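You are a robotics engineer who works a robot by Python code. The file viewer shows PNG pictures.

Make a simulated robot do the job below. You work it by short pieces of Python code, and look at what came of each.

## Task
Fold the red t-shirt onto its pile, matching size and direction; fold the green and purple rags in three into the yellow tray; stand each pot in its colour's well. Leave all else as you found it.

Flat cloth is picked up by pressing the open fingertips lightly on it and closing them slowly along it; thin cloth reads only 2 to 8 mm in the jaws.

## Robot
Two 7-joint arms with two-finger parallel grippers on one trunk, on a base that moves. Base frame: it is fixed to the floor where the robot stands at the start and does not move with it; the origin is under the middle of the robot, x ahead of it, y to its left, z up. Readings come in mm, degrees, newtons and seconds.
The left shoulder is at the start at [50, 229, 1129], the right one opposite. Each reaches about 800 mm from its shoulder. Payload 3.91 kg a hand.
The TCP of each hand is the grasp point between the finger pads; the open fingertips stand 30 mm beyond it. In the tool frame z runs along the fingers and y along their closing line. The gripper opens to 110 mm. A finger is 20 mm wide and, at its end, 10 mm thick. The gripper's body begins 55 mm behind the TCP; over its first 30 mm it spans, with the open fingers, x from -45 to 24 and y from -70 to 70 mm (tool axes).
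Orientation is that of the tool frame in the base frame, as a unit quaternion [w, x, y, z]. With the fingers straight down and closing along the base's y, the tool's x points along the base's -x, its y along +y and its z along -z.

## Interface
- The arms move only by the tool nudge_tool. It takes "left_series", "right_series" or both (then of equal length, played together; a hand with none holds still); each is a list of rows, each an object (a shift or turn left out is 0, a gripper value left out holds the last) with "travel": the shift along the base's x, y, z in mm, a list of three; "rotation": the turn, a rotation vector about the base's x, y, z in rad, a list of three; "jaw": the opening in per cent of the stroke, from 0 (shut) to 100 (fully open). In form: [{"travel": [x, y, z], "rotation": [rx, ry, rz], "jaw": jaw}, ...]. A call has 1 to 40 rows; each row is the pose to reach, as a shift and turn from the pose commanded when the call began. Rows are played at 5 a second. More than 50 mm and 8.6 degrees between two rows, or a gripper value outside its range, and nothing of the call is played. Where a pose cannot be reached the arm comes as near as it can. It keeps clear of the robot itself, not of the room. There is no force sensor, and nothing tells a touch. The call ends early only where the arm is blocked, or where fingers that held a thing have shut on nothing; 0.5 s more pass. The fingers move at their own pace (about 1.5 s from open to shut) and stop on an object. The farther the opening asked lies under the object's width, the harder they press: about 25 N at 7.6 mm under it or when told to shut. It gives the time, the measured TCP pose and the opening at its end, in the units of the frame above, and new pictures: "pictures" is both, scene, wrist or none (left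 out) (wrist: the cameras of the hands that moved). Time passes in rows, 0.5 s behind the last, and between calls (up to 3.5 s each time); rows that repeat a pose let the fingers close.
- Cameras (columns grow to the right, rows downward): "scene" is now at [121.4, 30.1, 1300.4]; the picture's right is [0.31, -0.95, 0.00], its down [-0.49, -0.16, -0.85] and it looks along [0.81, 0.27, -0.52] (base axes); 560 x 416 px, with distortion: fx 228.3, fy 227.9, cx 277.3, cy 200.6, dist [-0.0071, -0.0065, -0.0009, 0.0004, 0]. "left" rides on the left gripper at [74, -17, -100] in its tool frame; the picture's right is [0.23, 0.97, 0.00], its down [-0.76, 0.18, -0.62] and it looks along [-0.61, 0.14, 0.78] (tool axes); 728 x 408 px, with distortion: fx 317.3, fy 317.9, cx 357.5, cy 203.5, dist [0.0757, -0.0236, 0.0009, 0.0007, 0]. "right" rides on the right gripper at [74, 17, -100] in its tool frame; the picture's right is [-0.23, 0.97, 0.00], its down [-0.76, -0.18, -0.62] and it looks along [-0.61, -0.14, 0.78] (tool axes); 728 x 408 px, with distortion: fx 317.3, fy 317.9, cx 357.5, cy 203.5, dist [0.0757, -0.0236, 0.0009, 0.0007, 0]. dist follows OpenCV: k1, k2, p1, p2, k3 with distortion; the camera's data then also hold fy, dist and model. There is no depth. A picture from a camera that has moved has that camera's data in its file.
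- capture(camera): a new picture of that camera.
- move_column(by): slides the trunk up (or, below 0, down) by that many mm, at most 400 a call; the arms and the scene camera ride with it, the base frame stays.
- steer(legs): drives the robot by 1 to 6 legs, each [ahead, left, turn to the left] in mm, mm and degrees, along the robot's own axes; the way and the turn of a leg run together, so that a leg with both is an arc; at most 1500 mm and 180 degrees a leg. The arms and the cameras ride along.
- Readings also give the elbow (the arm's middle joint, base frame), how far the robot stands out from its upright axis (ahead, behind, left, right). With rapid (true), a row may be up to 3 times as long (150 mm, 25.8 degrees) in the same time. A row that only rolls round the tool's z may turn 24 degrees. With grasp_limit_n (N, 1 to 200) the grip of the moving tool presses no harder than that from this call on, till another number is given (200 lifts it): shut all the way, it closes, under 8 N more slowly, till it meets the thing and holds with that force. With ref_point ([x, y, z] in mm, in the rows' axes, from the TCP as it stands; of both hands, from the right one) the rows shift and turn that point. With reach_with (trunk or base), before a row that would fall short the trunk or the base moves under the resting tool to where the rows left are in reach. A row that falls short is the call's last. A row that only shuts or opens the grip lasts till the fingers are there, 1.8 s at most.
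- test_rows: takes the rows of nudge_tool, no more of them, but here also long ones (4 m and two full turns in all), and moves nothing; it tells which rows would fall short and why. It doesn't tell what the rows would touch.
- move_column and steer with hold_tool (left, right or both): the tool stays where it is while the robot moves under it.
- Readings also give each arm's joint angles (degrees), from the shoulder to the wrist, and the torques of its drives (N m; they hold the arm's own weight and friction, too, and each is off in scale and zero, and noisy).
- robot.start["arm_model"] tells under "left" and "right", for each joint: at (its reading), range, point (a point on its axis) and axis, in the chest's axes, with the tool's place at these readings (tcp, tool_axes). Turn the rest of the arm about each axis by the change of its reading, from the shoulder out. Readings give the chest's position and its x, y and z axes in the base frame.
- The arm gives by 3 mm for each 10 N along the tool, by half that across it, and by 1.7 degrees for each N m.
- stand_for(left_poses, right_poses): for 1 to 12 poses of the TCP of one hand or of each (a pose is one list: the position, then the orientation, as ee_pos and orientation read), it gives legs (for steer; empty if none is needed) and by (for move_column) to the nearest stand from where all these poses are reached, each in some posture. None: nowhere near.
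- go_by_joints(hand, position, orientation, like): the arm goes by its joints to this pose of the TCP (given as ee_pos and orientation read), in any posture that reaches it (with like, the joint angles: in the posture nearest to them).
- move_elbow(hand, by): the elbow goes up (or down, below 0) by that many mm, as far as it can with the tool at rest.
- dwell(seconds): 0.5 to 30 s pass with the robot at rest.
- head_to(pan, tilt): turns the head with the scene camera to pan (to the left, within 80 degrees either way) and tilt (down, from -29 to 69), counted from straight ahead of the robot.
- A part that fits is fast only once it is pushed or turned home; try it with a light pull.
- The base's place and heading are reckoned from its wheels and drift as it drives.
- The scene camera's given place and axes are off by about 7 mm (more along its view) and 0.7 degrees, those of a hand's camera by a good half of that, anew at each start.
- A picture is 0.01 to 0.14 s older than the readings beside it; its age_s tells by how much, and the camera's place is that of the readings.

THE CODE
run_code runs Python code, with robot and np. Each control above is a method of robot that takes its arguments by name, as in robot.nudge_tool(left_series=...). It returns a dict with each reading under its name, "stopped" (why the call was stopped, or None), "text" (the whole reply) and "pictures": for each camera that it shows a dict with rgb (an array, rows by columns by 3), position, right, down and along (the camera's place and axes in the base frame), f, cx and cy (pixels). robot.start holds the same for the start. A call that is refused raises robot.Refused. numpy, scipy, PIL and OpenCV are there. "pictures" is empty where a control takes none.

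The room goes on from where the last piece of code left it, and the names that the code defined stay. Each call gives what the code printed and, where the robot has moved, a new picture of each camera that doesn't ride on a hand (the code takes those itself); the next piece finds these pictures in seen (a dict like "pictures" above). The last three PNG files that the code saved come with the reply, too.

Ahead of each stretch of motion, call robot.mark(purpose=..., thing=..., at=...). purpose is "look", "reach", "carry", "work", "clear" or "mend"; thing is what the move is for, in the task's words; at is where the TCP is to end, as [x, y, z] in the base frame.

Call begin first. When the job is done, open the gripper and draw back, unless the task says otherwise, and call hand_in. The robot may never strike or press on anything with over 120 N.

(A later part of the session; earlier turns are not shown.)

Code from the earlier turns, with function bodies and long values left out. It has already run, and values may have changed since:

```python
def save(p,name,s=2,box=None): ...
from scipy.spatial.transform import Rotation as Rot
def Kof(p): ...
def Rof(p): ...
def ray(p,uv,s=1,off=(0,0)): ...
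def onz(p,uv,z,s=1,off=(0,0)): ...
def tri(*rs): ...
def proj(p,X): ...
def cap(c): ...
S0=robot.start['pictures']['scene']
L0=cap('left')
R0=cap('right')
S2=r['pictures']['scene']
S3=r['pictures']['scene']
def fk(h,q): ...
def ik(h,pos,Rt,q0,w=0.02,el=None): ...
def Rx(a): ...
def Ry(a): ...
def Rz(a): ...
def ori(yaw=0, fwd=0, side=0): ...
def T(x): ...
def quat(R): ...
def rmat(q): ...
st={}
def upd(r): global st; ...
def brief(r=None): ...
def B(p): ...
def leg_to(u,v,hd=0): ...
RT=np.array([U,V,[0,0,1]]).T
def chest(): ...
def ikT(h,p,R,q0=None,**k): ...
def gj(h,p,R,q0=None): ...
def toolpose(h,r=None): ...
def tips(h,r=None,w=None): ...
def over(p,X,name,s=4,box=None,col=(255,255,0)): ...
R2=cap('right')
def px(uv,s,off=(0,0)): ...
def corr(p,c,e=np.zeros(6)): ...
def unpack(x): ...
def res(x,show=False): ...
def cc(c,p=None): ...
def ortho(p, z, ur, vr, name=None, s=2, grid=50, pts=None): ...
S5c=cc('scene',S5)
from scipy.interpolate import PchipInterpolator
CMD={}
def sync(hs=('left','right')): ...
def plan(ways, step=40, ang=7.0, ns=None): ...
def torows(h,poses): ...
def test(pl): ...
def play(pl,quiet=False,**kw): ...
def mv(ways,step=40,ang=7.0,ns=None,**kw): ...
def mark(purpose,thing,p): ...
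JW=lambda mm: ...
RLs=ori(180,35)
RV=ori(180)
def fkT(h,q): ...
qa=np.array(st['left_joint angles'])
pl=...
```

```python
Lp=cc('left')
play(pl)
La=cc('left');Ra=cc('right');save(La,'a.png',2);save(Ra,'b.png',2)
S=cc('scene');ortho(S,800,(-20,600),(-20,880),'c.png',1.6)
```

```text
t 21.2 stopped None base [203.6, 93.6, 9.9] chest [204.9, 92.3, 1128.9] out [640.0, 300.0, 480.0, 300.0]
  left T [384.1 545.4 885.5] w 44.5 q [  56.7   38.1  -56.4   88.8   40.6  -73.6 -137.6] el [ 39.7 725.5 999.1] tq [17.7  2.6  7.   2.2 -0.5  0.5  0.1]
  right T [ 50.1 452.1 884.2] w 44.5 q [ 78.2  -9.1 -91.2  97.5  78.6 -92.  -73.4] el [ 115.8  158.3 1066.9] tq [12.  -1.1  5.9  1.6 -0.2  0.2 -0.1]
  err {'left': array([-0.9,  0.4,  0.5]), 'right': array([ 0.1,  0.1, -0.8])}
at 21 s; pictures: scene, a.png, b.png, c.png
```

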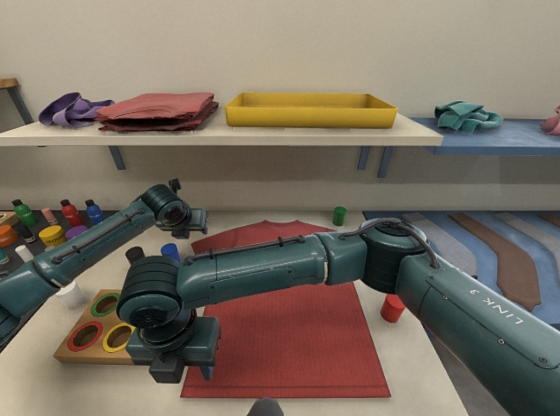

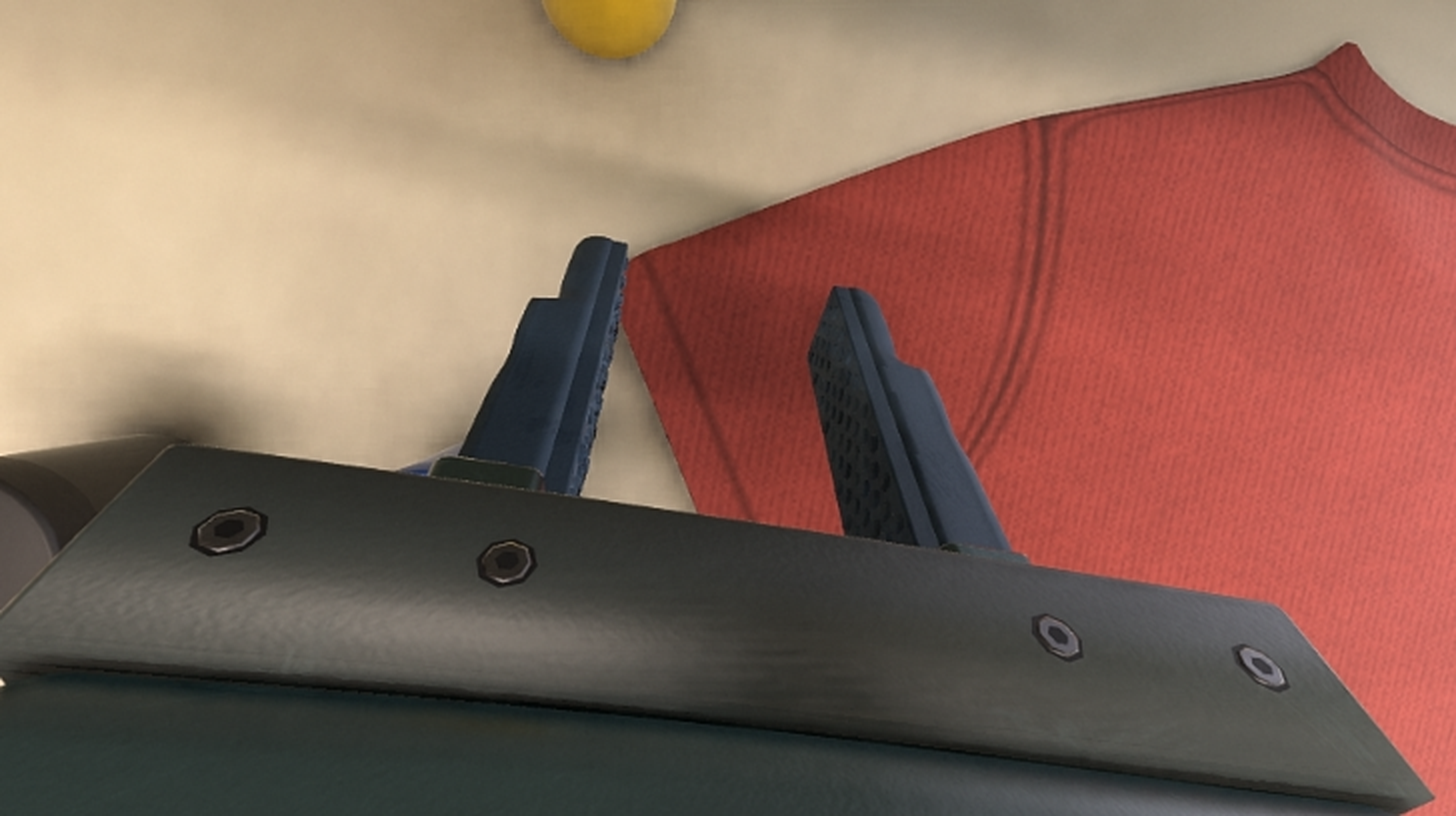

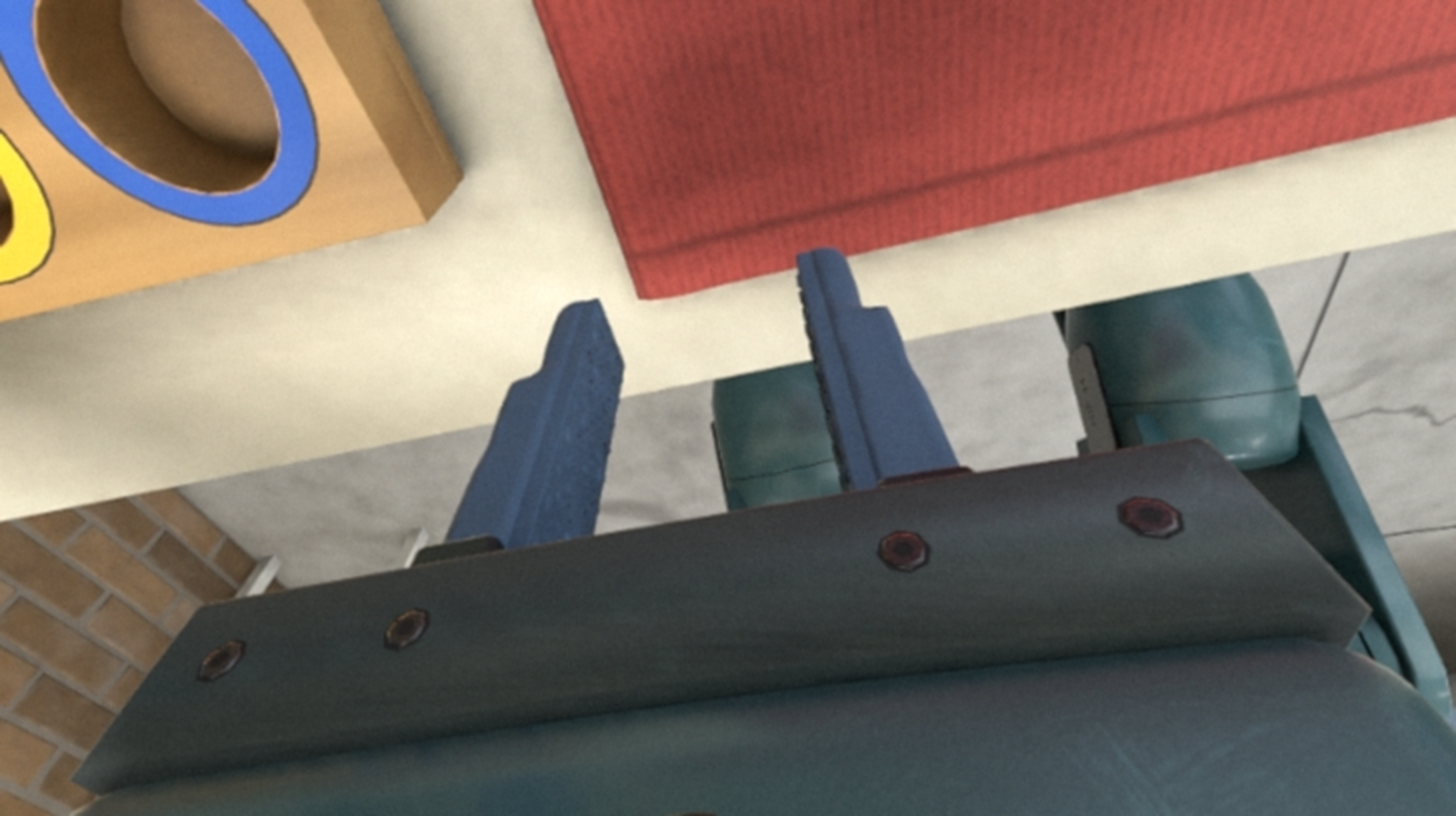

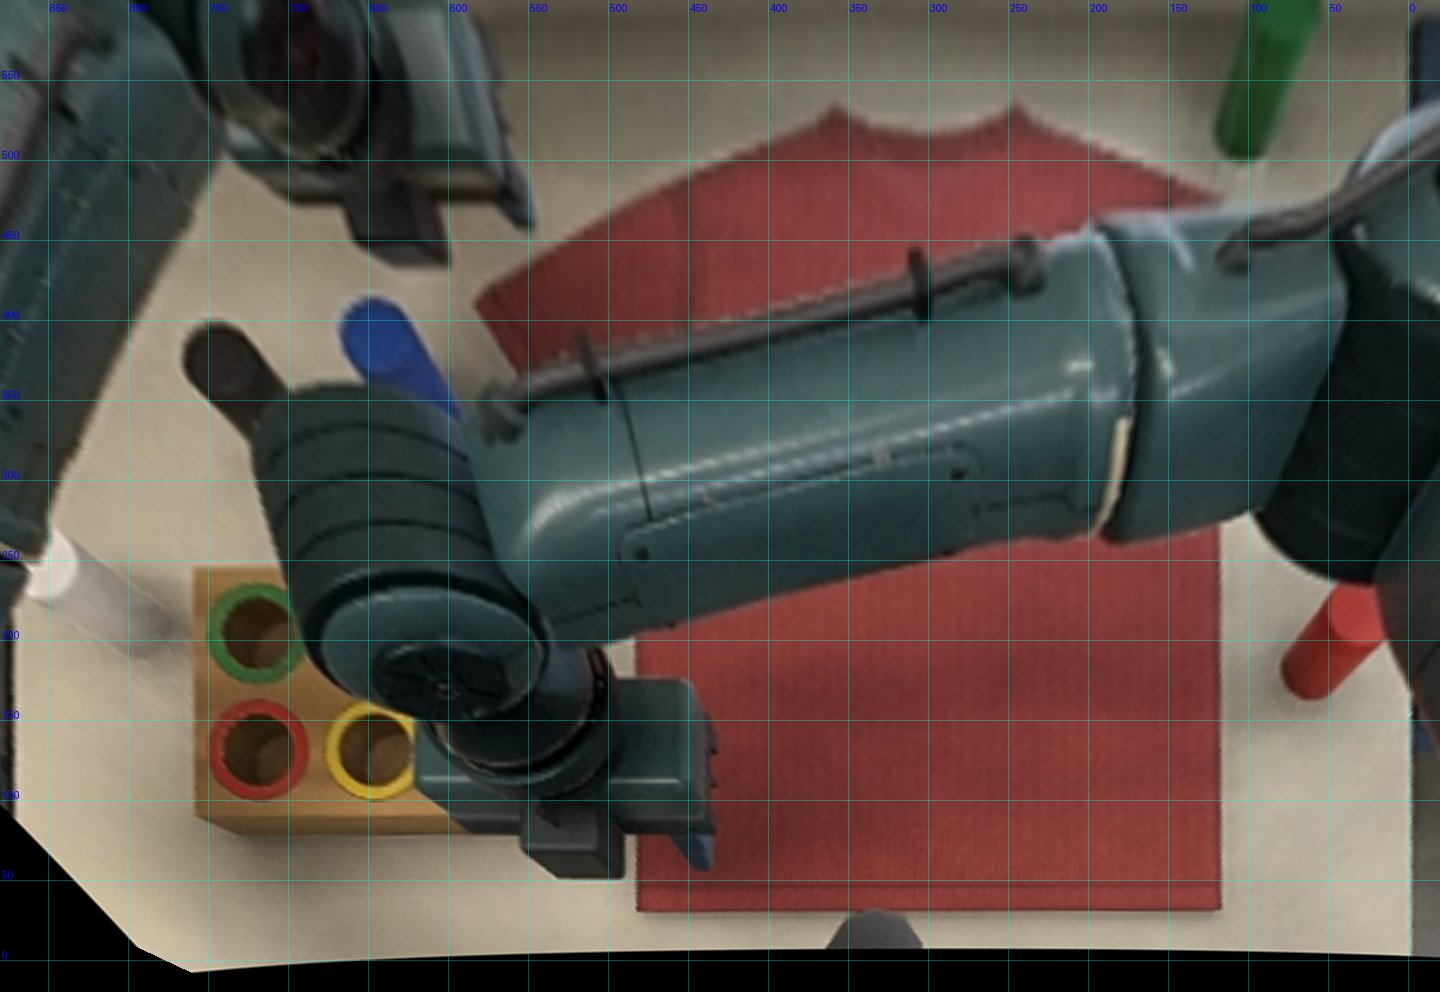

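```python
R2c=cc('right',R2)
X,e=tri(ray(R2c,(470,256),2),ray(Ra,(641,298),2));print('hem',T(X),e)
X,e=tri(ray(S5c,(541,1190),3),ray(Ra,(641,298),2));print('hem',T(X),e)
for z in(796,802,808): print(z,T(onz(Ra,(641,298),z,2)),T(onz(La,(1351,42),z,2)),T(onz(La,(618,266),z,2)))
S0c=cc('scene',S0);S3c=cc('scene',S3);S2c=cc('scene',S2)
print('blue',T(tri(ray(S5c,(509,745),3),ray(S0c,(630,614),3),ray(cc('left',L0),(774,499),2),ray(cc('right',R0),(1306,249),2))[0]))
save(Lp,'a.png',2)
ortho(La,802,(300,560),(300,700),'b.png',3)
```

```text
hem [ 32.2 477.8 803.4] [0.5, 0.5]
hem [ 31.  479.6 802.5] [1.3, 1.3]
796 [ 28. 480. 796.] [535.8 341.3 796. ] [413.2 572.8 796. ]
802 [ 31.  478.5 802. ] [531.5 347.7 802. ] [412.4 572.5 802. ]
808 [ 34.  476.9 808. ] [527.1 354.  808. ] [411.6 572.3 808. ]
blue [339.7 611.9 846.8]
at 21 s; pictures: a.png, b.png
```

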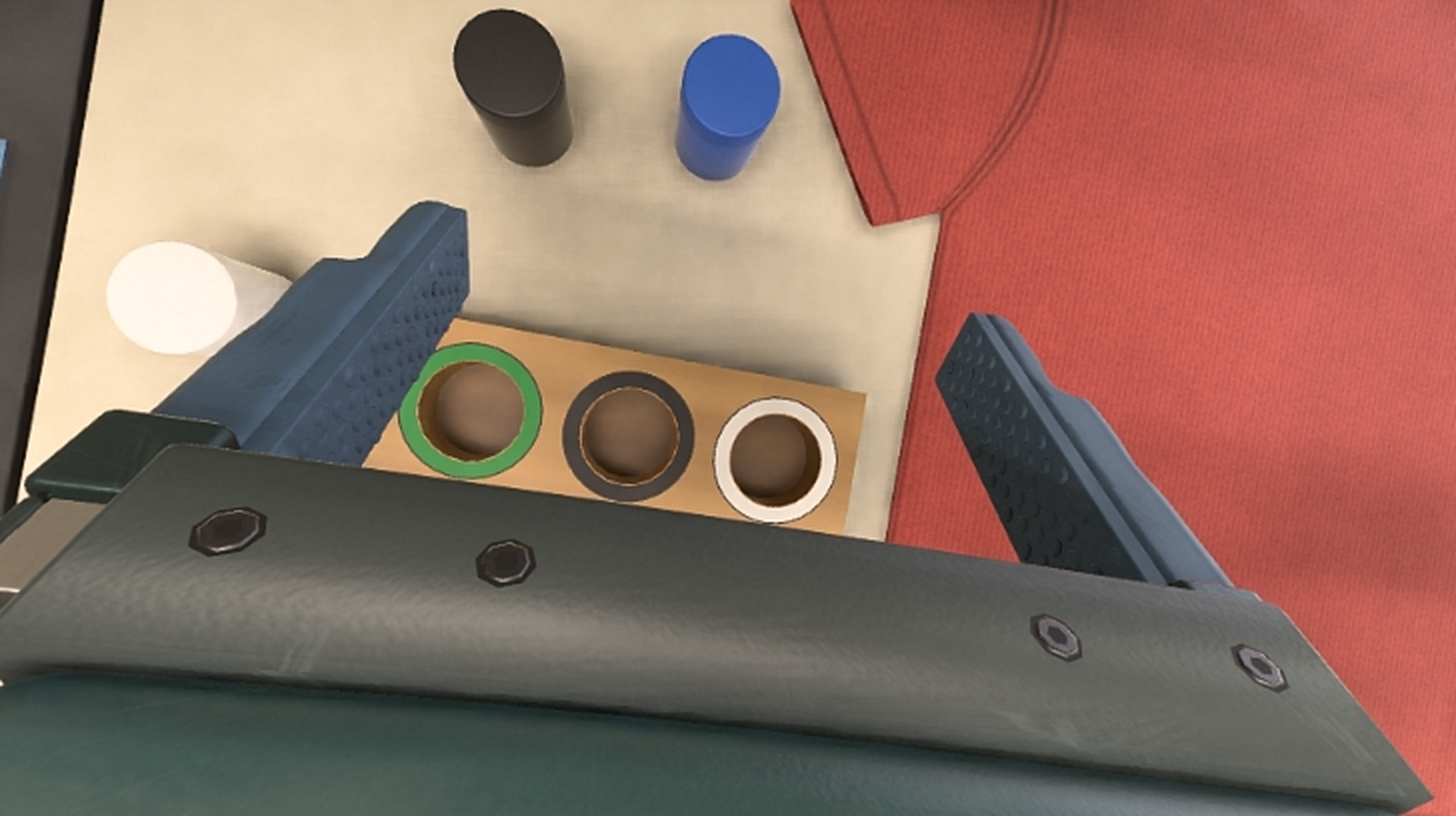

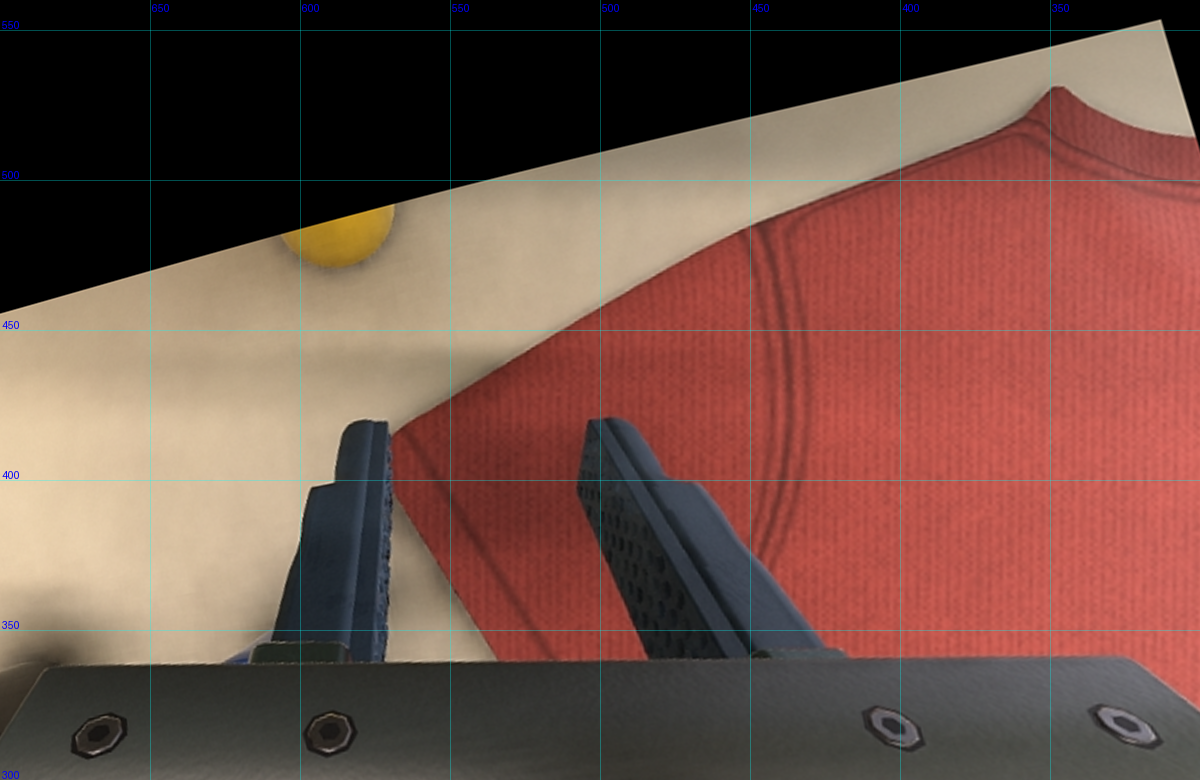

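```python
mv({'left':[([386,535,845],None,None),([386,534,834],None,None)],'right':[([46,448,845],None,None),([46,448,834],None,None)]},ns=[2,2])
mv({'left':[([386,534,830],None,None)],'right':[([46,448,830],None,None)]},ns=[1])
La=cc('left');Ra=cc('right');save(La,'a.png',2);save(Ra,'b.png',2)
```

```text
t 22.4 stopped None base [203.6, 93.6, 9.9] chest [204.8, 92.3, 1129.0] out [640.0, 300.0, 470.0, 300.0]
  left T [385.3 534.4 834.5] w 44.5 q [  52.8   35.6  -58.7   84.9   36.3  -67.7 -135.8] el [ 35.8 714.1 979.1] tq [17.5  1.8  6.5  2.6 -0.4  0.3  0.1]
  right T [ 45.8 447.8 834.6] w 44.5 q [ 73.7  -8.3 -96.6  96.6  73.5 -87.5 -73.7] el [ 109.9  154.2 1042. ] tq [10.8 -2.3  4.8  1.5 -0.1  0.1 -0.1]
  err {'left': array([-0.7,  0.4,  0.5]), 'right': array([-0.2, -0.2,  0.6])}
t 23.3 stopped None base [203.6, 93.6, 9.9] chest [204.2, 92.2, 1129.0] out [640.0, 300.0, 470.0, 300.0]
  left T [385.3 534.6 833.7] w 44.5 q [  52.6   35.5  -58.7   84.8   36.   -67.3 -135.7] el [ 35.7 714.1 978.1] tq [14.7  1.9  4.8  1.8  0.1  0.1  0. ]
  right T [ 45.3 448.6 834. ] w 43.7 q [ 73.7  -8.7 -96.8  96.1  73.6 -87.8 -73.8] el [ 110.2  156.2 1042. ] tq [ 9.3 -1.4  2.6  0.8 -0.  -0.  -0.1]
  err {'left': array([-0.7,  0.6,  3.7]), 'right': array([-0.7,  0.6,  4. ])}
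at 23 s; pictures: scene, a.png, b.png
```

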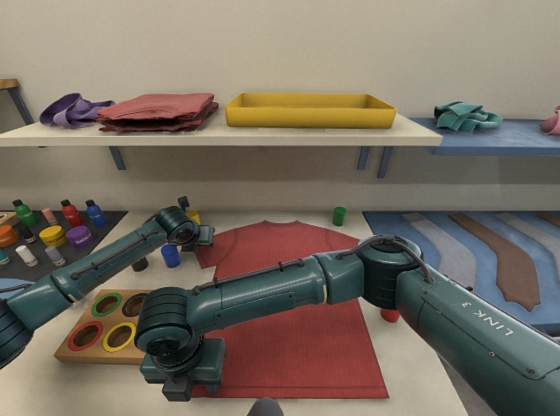

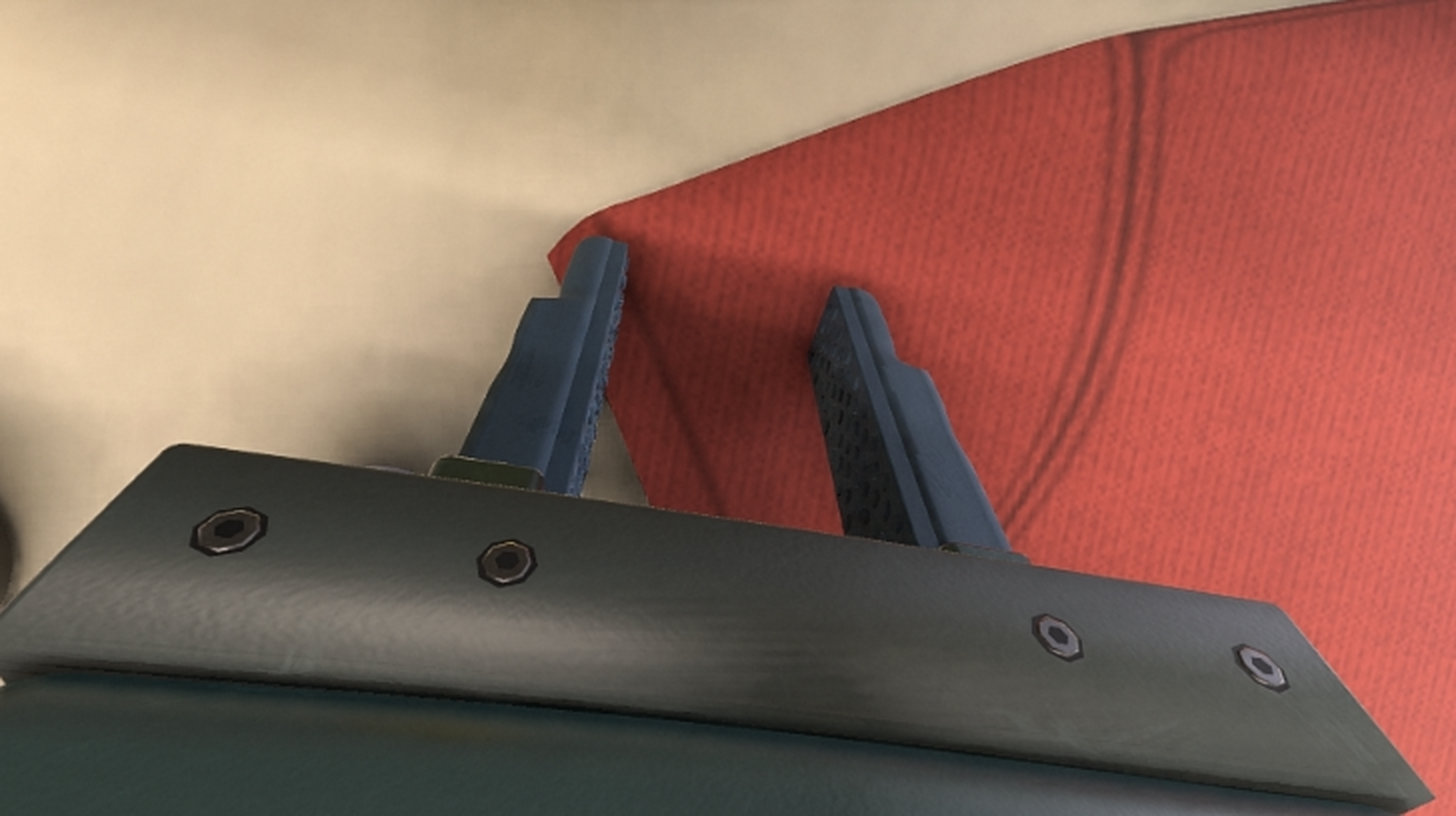

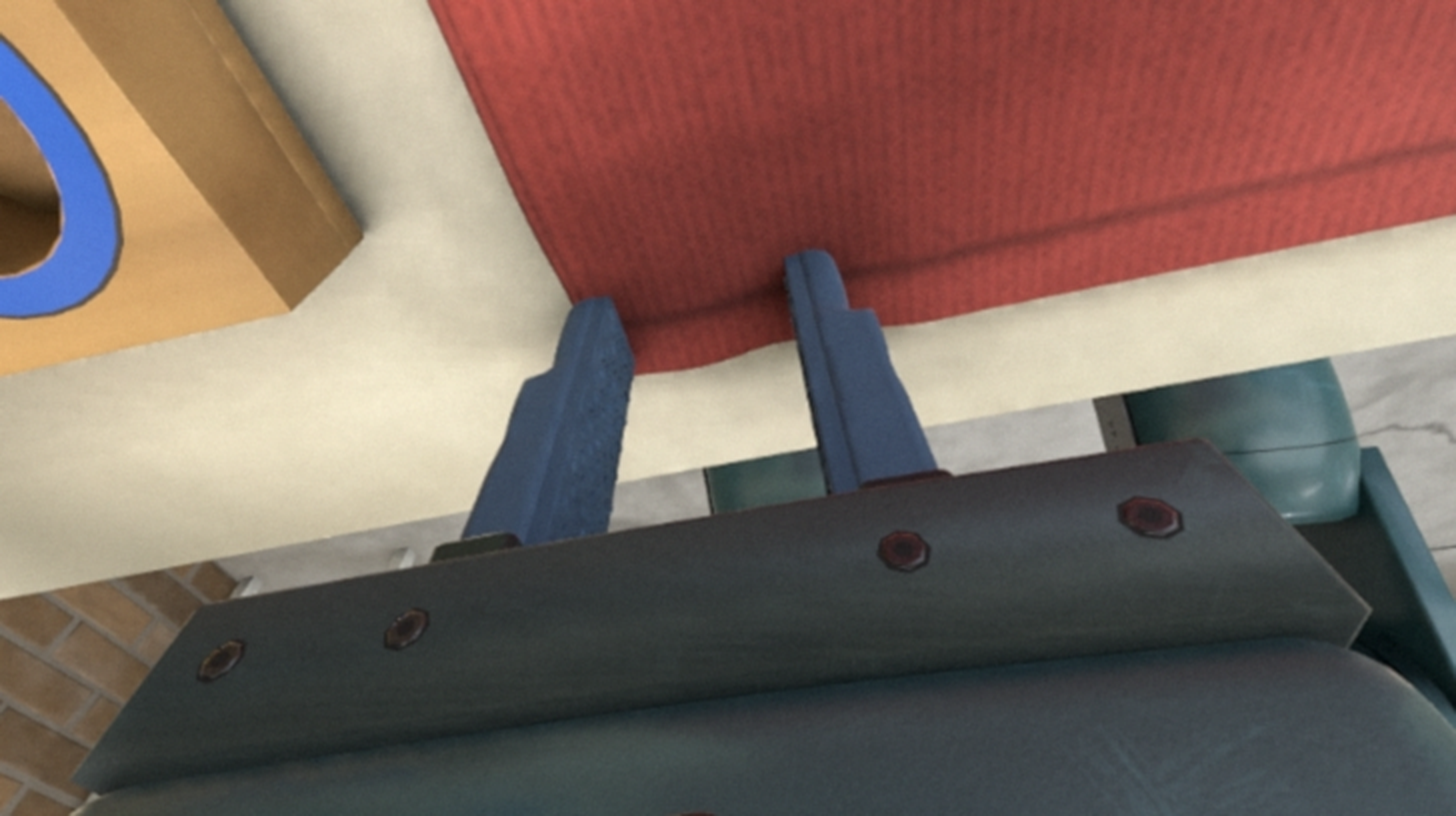

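```python
mark("work","pinch the red t-shirt's left side",[386,534,832])
mv({'left':[([386,534,831.5],None,JW(36)),(None,None,0),(None,None,0)],'right':[([46,448,831.5],None,JW(36)),(None,None,0),(None,None,0)]},ns=[1,6,1])
def look2(s=2):
    global La,Ra
    La=cc('left');Ra=cc('right');save(La,'a.png',s);save(Ra,'b.png',s)
look2()
```

```text
t 30.8 stopped None base [203.6, 93.6, 9.9] chest [204.5, 92.0, 1128.9] out [640.0, 300.0, 470.0, 300.0]
  left T [385.1 534.1 833.8] w 2.9 q [  52.5   35.7  -58.7   85.1   35.8  -67.3 -135.3] el [ 34.8 714.3 978. ] tq [16.1  2.4  5.6  1.9 -0.2  0.1  0. ]
  right T [ 45.6 448.  834.1] w 7.0 q [ 73.8  -8.6 -96.8  96.2  73.6 -87.8 -73.9] el [ 110.2  155.1 1042. ] tq [ 9.7 -1.7  3.5  1.  -0.1  0.2 -0.1]
  err {'left': array([-0.9,  0.1,  2.3]), 'right': array([-0.4, -0. ,  2.6])}
at 31 s; pictures: scene, a.png, b.png
```

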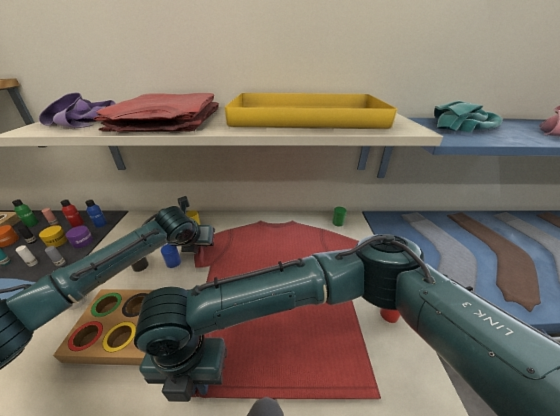

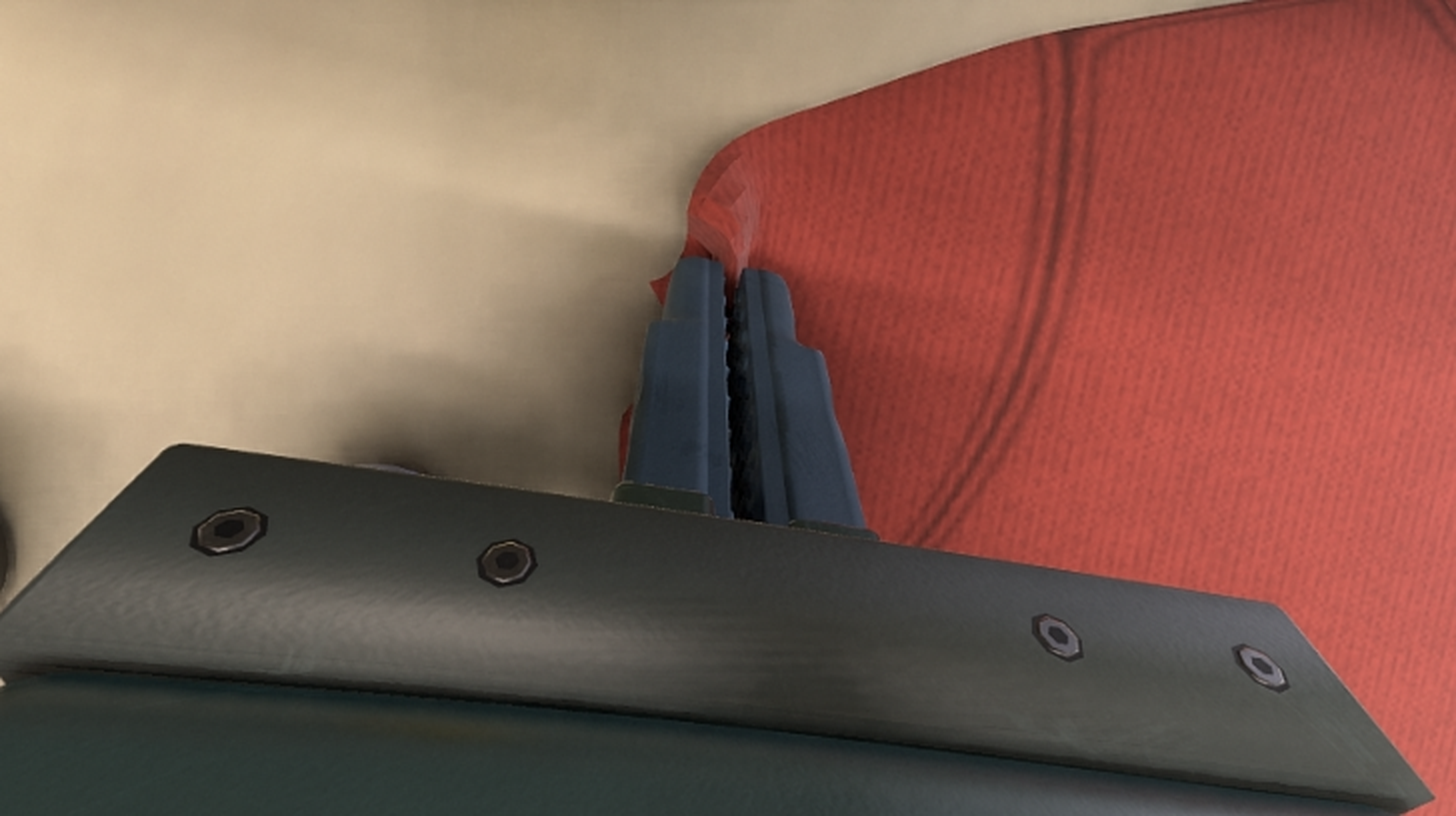

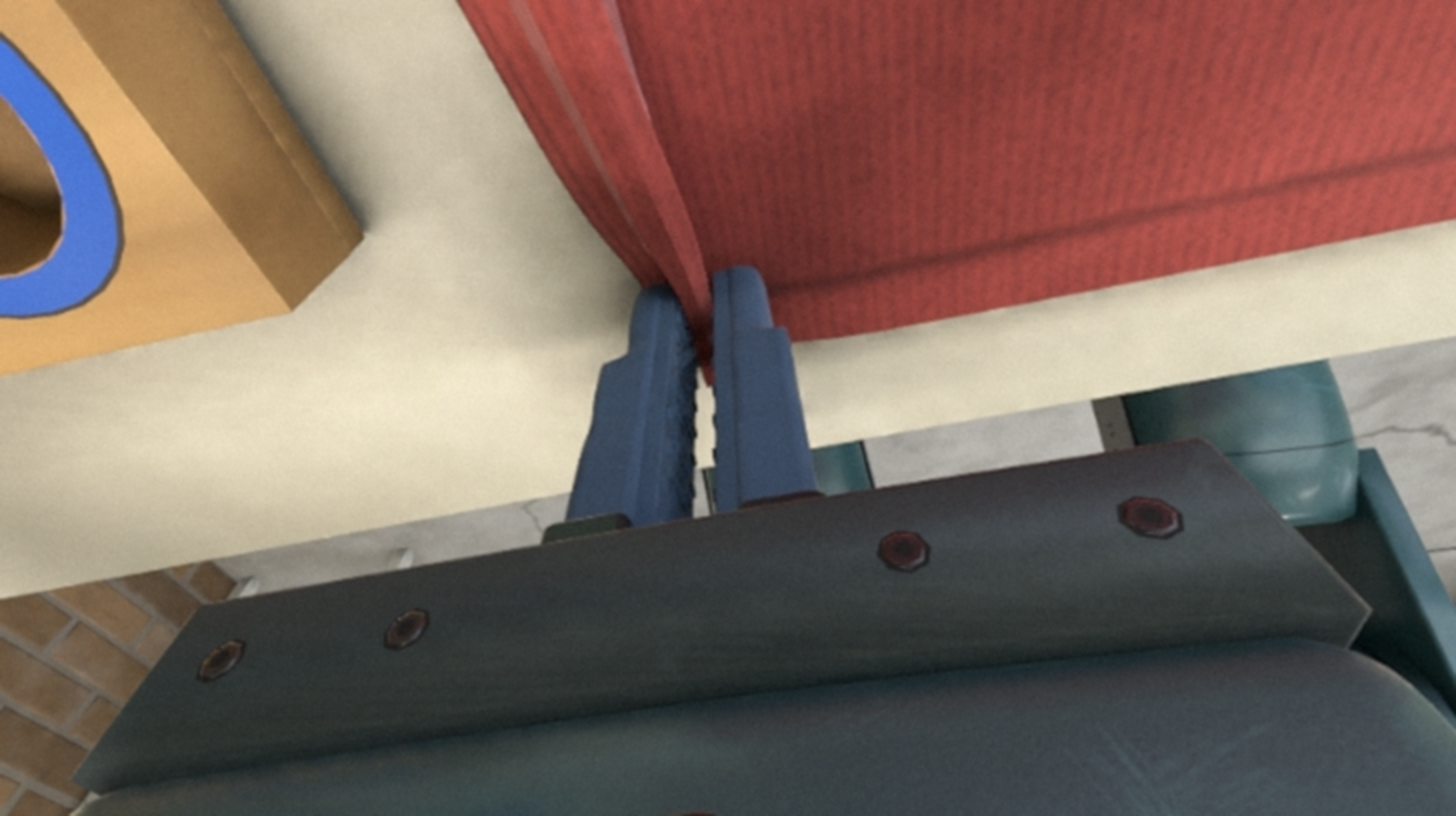

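```python
S=cc('scene');ortho(S,803,(-20,600),(-20,620),'c.png',1.8)
def tcp(tip,R): return np.array(tip,float)-30*R[:,2]
def tipof(h): return CMD[h][0]+30*CMD[h][1][:,2]
print(tipof('left'),tipof('right'))
```

```text
[403.2 534.  806.9] [ 46.  448.  801.5]
at 31 s; pictures: c.png
```

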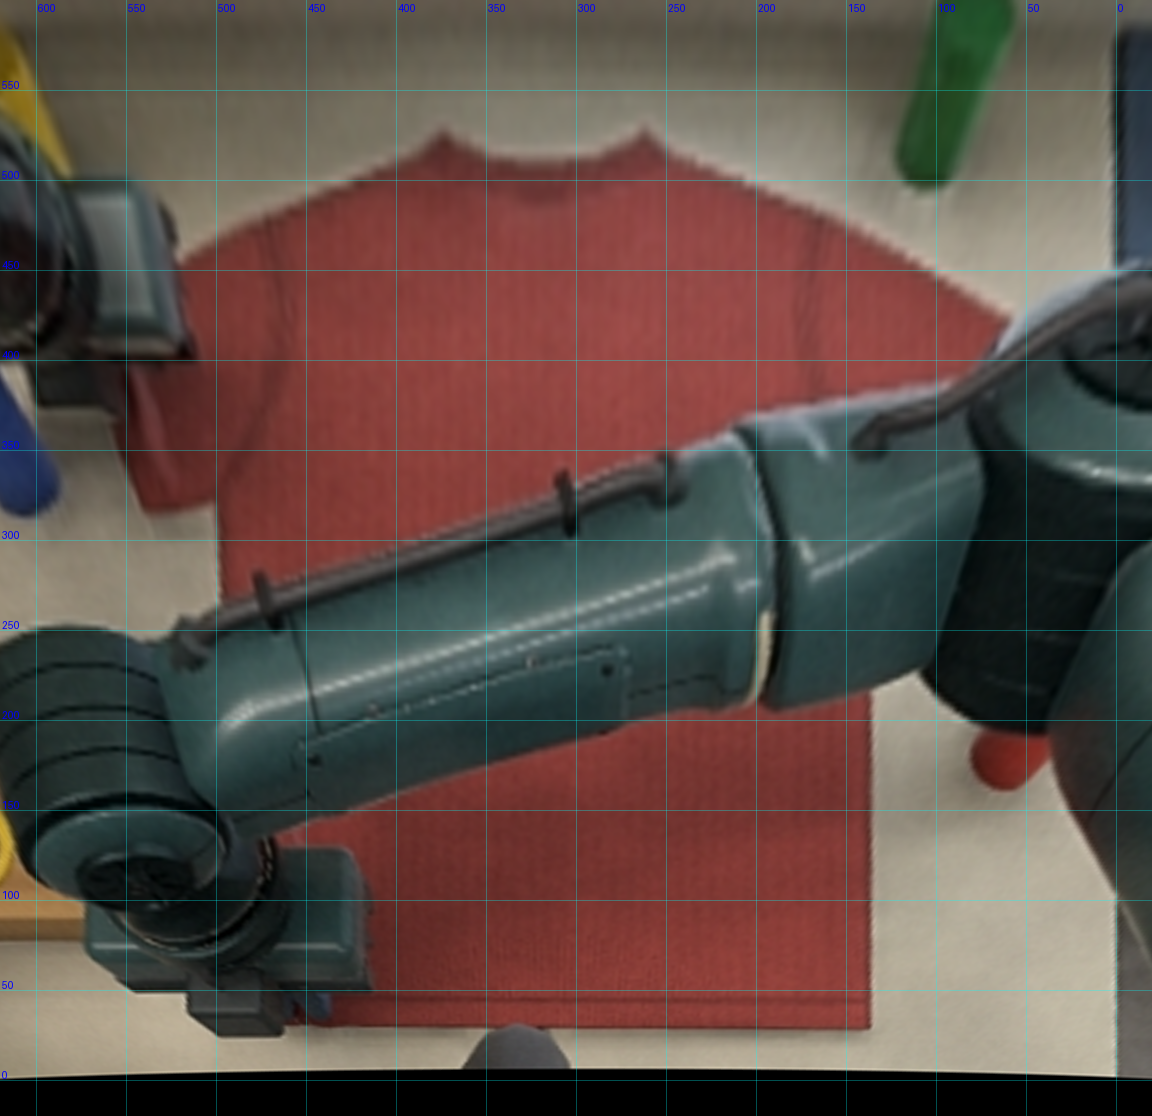

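```python
def W_(tip,R,j=None): return (tcp(tip,R),R,j)
Lw=[W_([403,512,848],ori(180,35,0)),W_([403,462,888],ori(180,36,3)),W_([403,409,898],ori(180,38,6)),W_([403,345,870],ori(180,38,12)),W_([403,294,824],ori(180,38,18))]
Rw=[W_([46,441,817],ori(180,0,5)),W_([46,428,829],ori(180,0,15)),W_([46,413,833],ori(180,0,25)),W_([46,399,828],ori(180,0,36)),W_([46,387,819],ori(180,0,45))]
pl=plan({'left':Lw,'right':Rw},step=25,ang=5);t=test(pl)
if 'every row' in t['text']:
    mark("work","fold the red t-shirt's left side in",Lw[-1][0]);play(pl);look2();save(cc('scene'),'c.png',3)
```

```text
14 rows: every row is in reach
t 34.1 stopped None base [203.6, 93.6, 9.9] chest [205.0, 92.6, 1128.9] out [640.0, 300.0, 300.0, 440.0]
  left T [383.3 287.8 846.7] w 2.9 q [  65.    -7.   -76.    55.1   18.9  -83.3 -123.4] el [  99.2  490.4 1004. ] tq [19.6 -2.6  5.   2.3 -0.6  0.1  0. ]
  right T [ 46.5 365.9 840.5] w 3.4 q [ 58.2  34.3 -92.4 126.9  53.7 -45.  -85.7] el [ 45.5 -68.8 988. ] tq [10.3 -0.2  4.4  3.6 -0.1  0.7 -0.1]
  err {'left': array([-1.2,  1.1,  0.2]), 'right': array([0.5, 0.2, 0.3])}
at 35 s; pictures: scene, a.png, b.png, c.png
```

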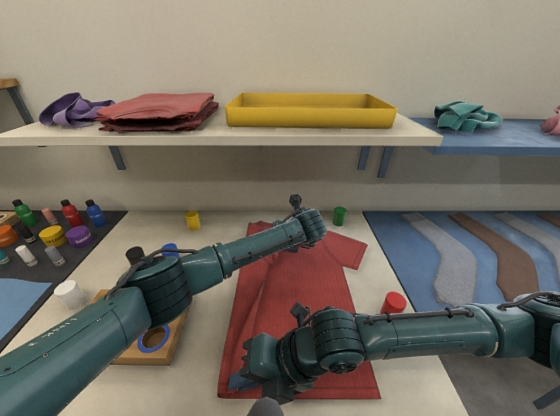

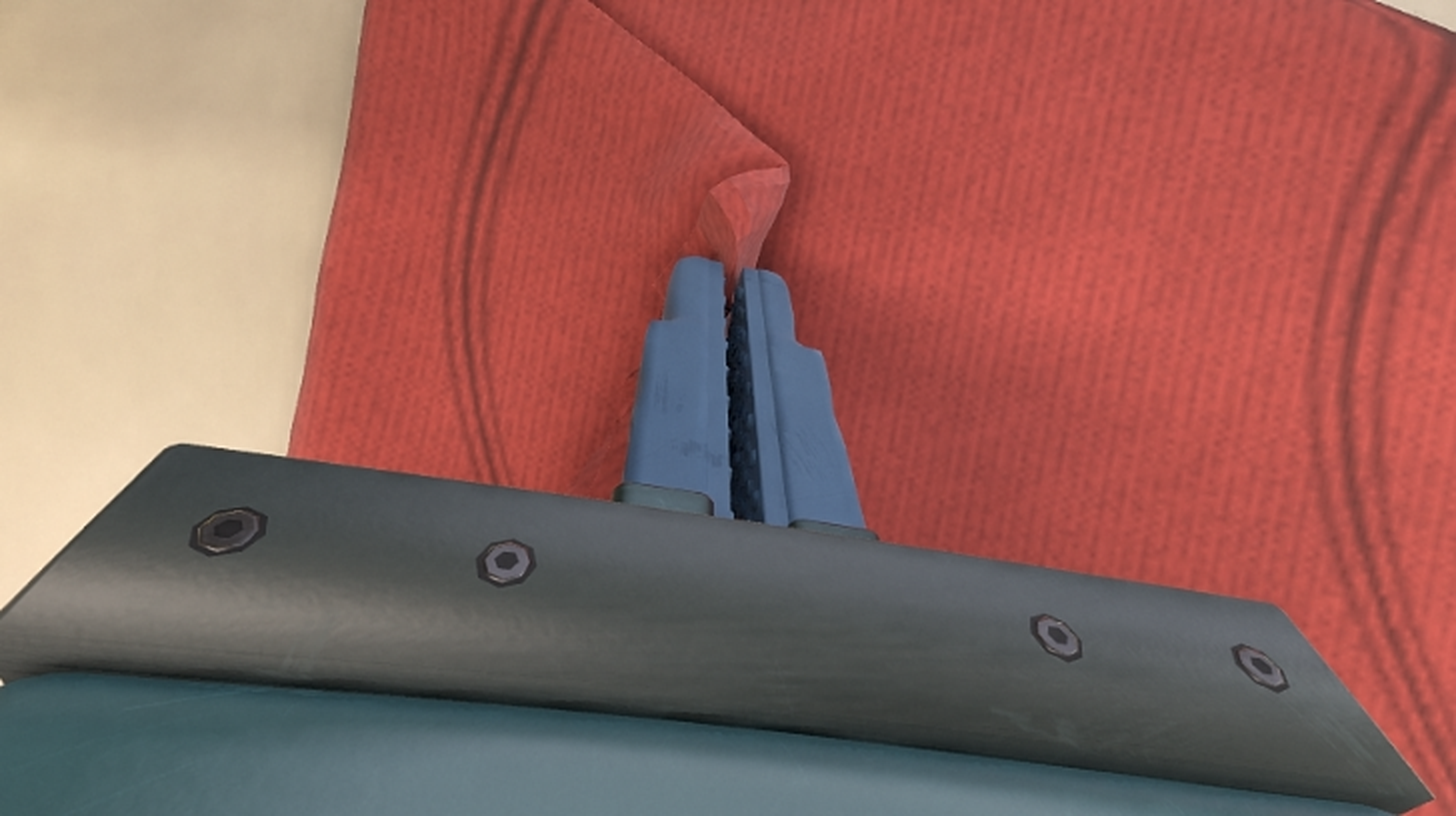

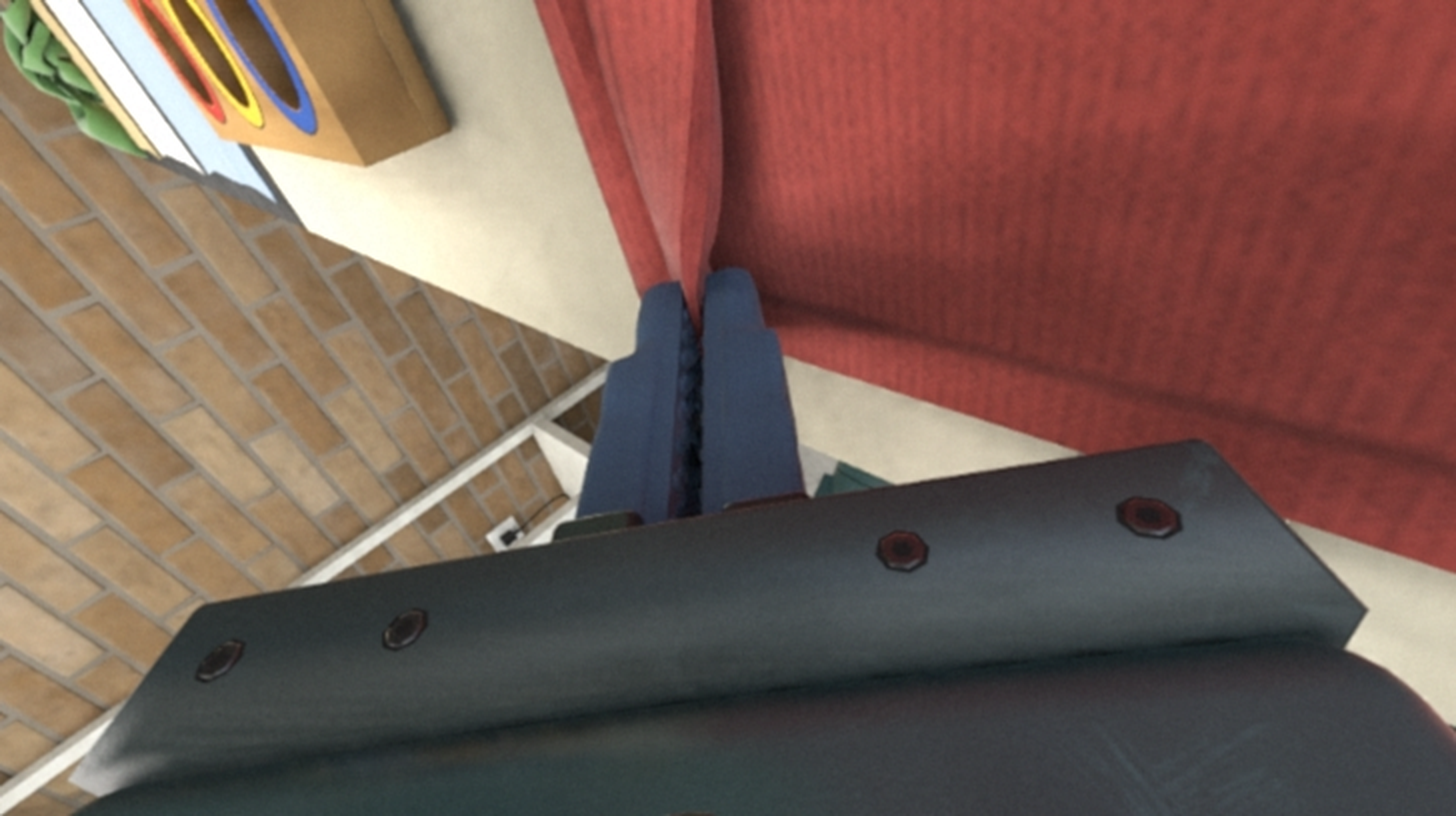

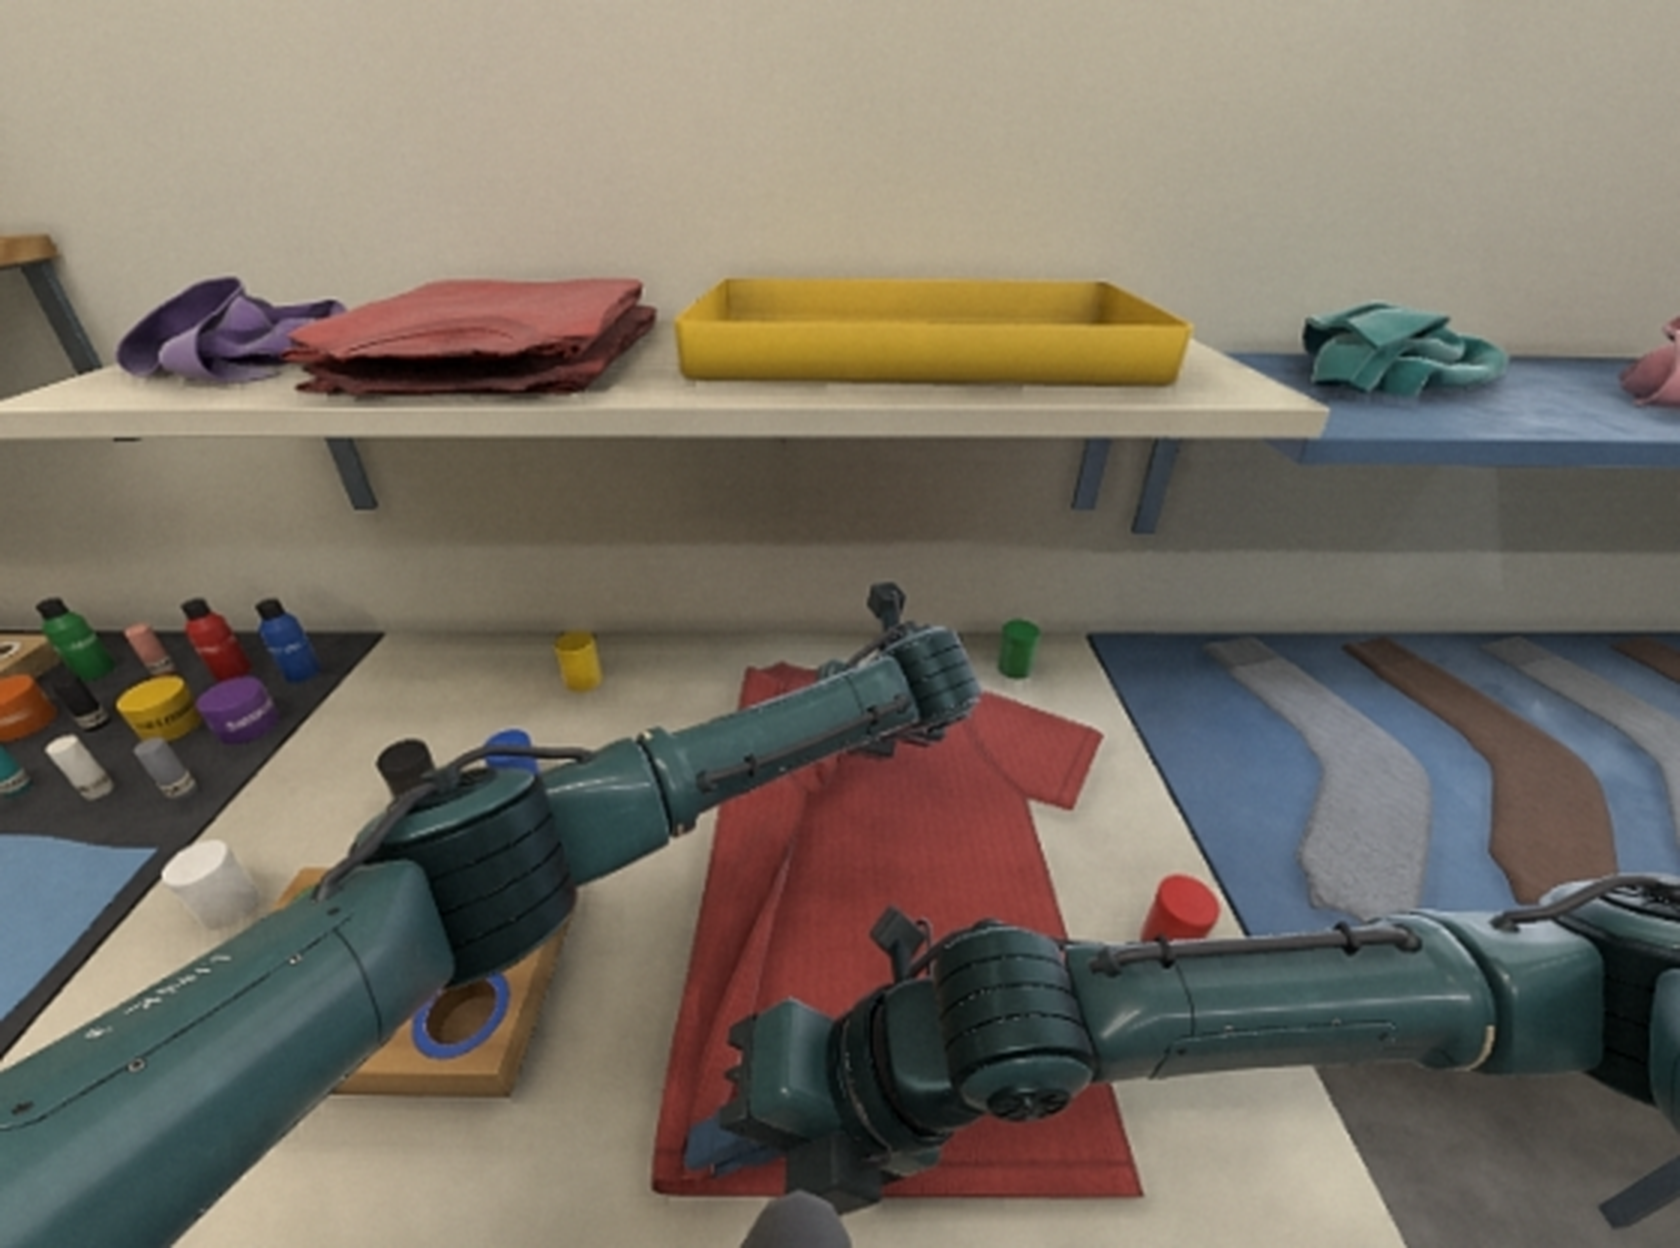

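```python
S=cc('scene');ortho(S,806,(-20,600),(-20,620),'c.png',1.8)
```

```text
at 35 s; pictures: c.png
```

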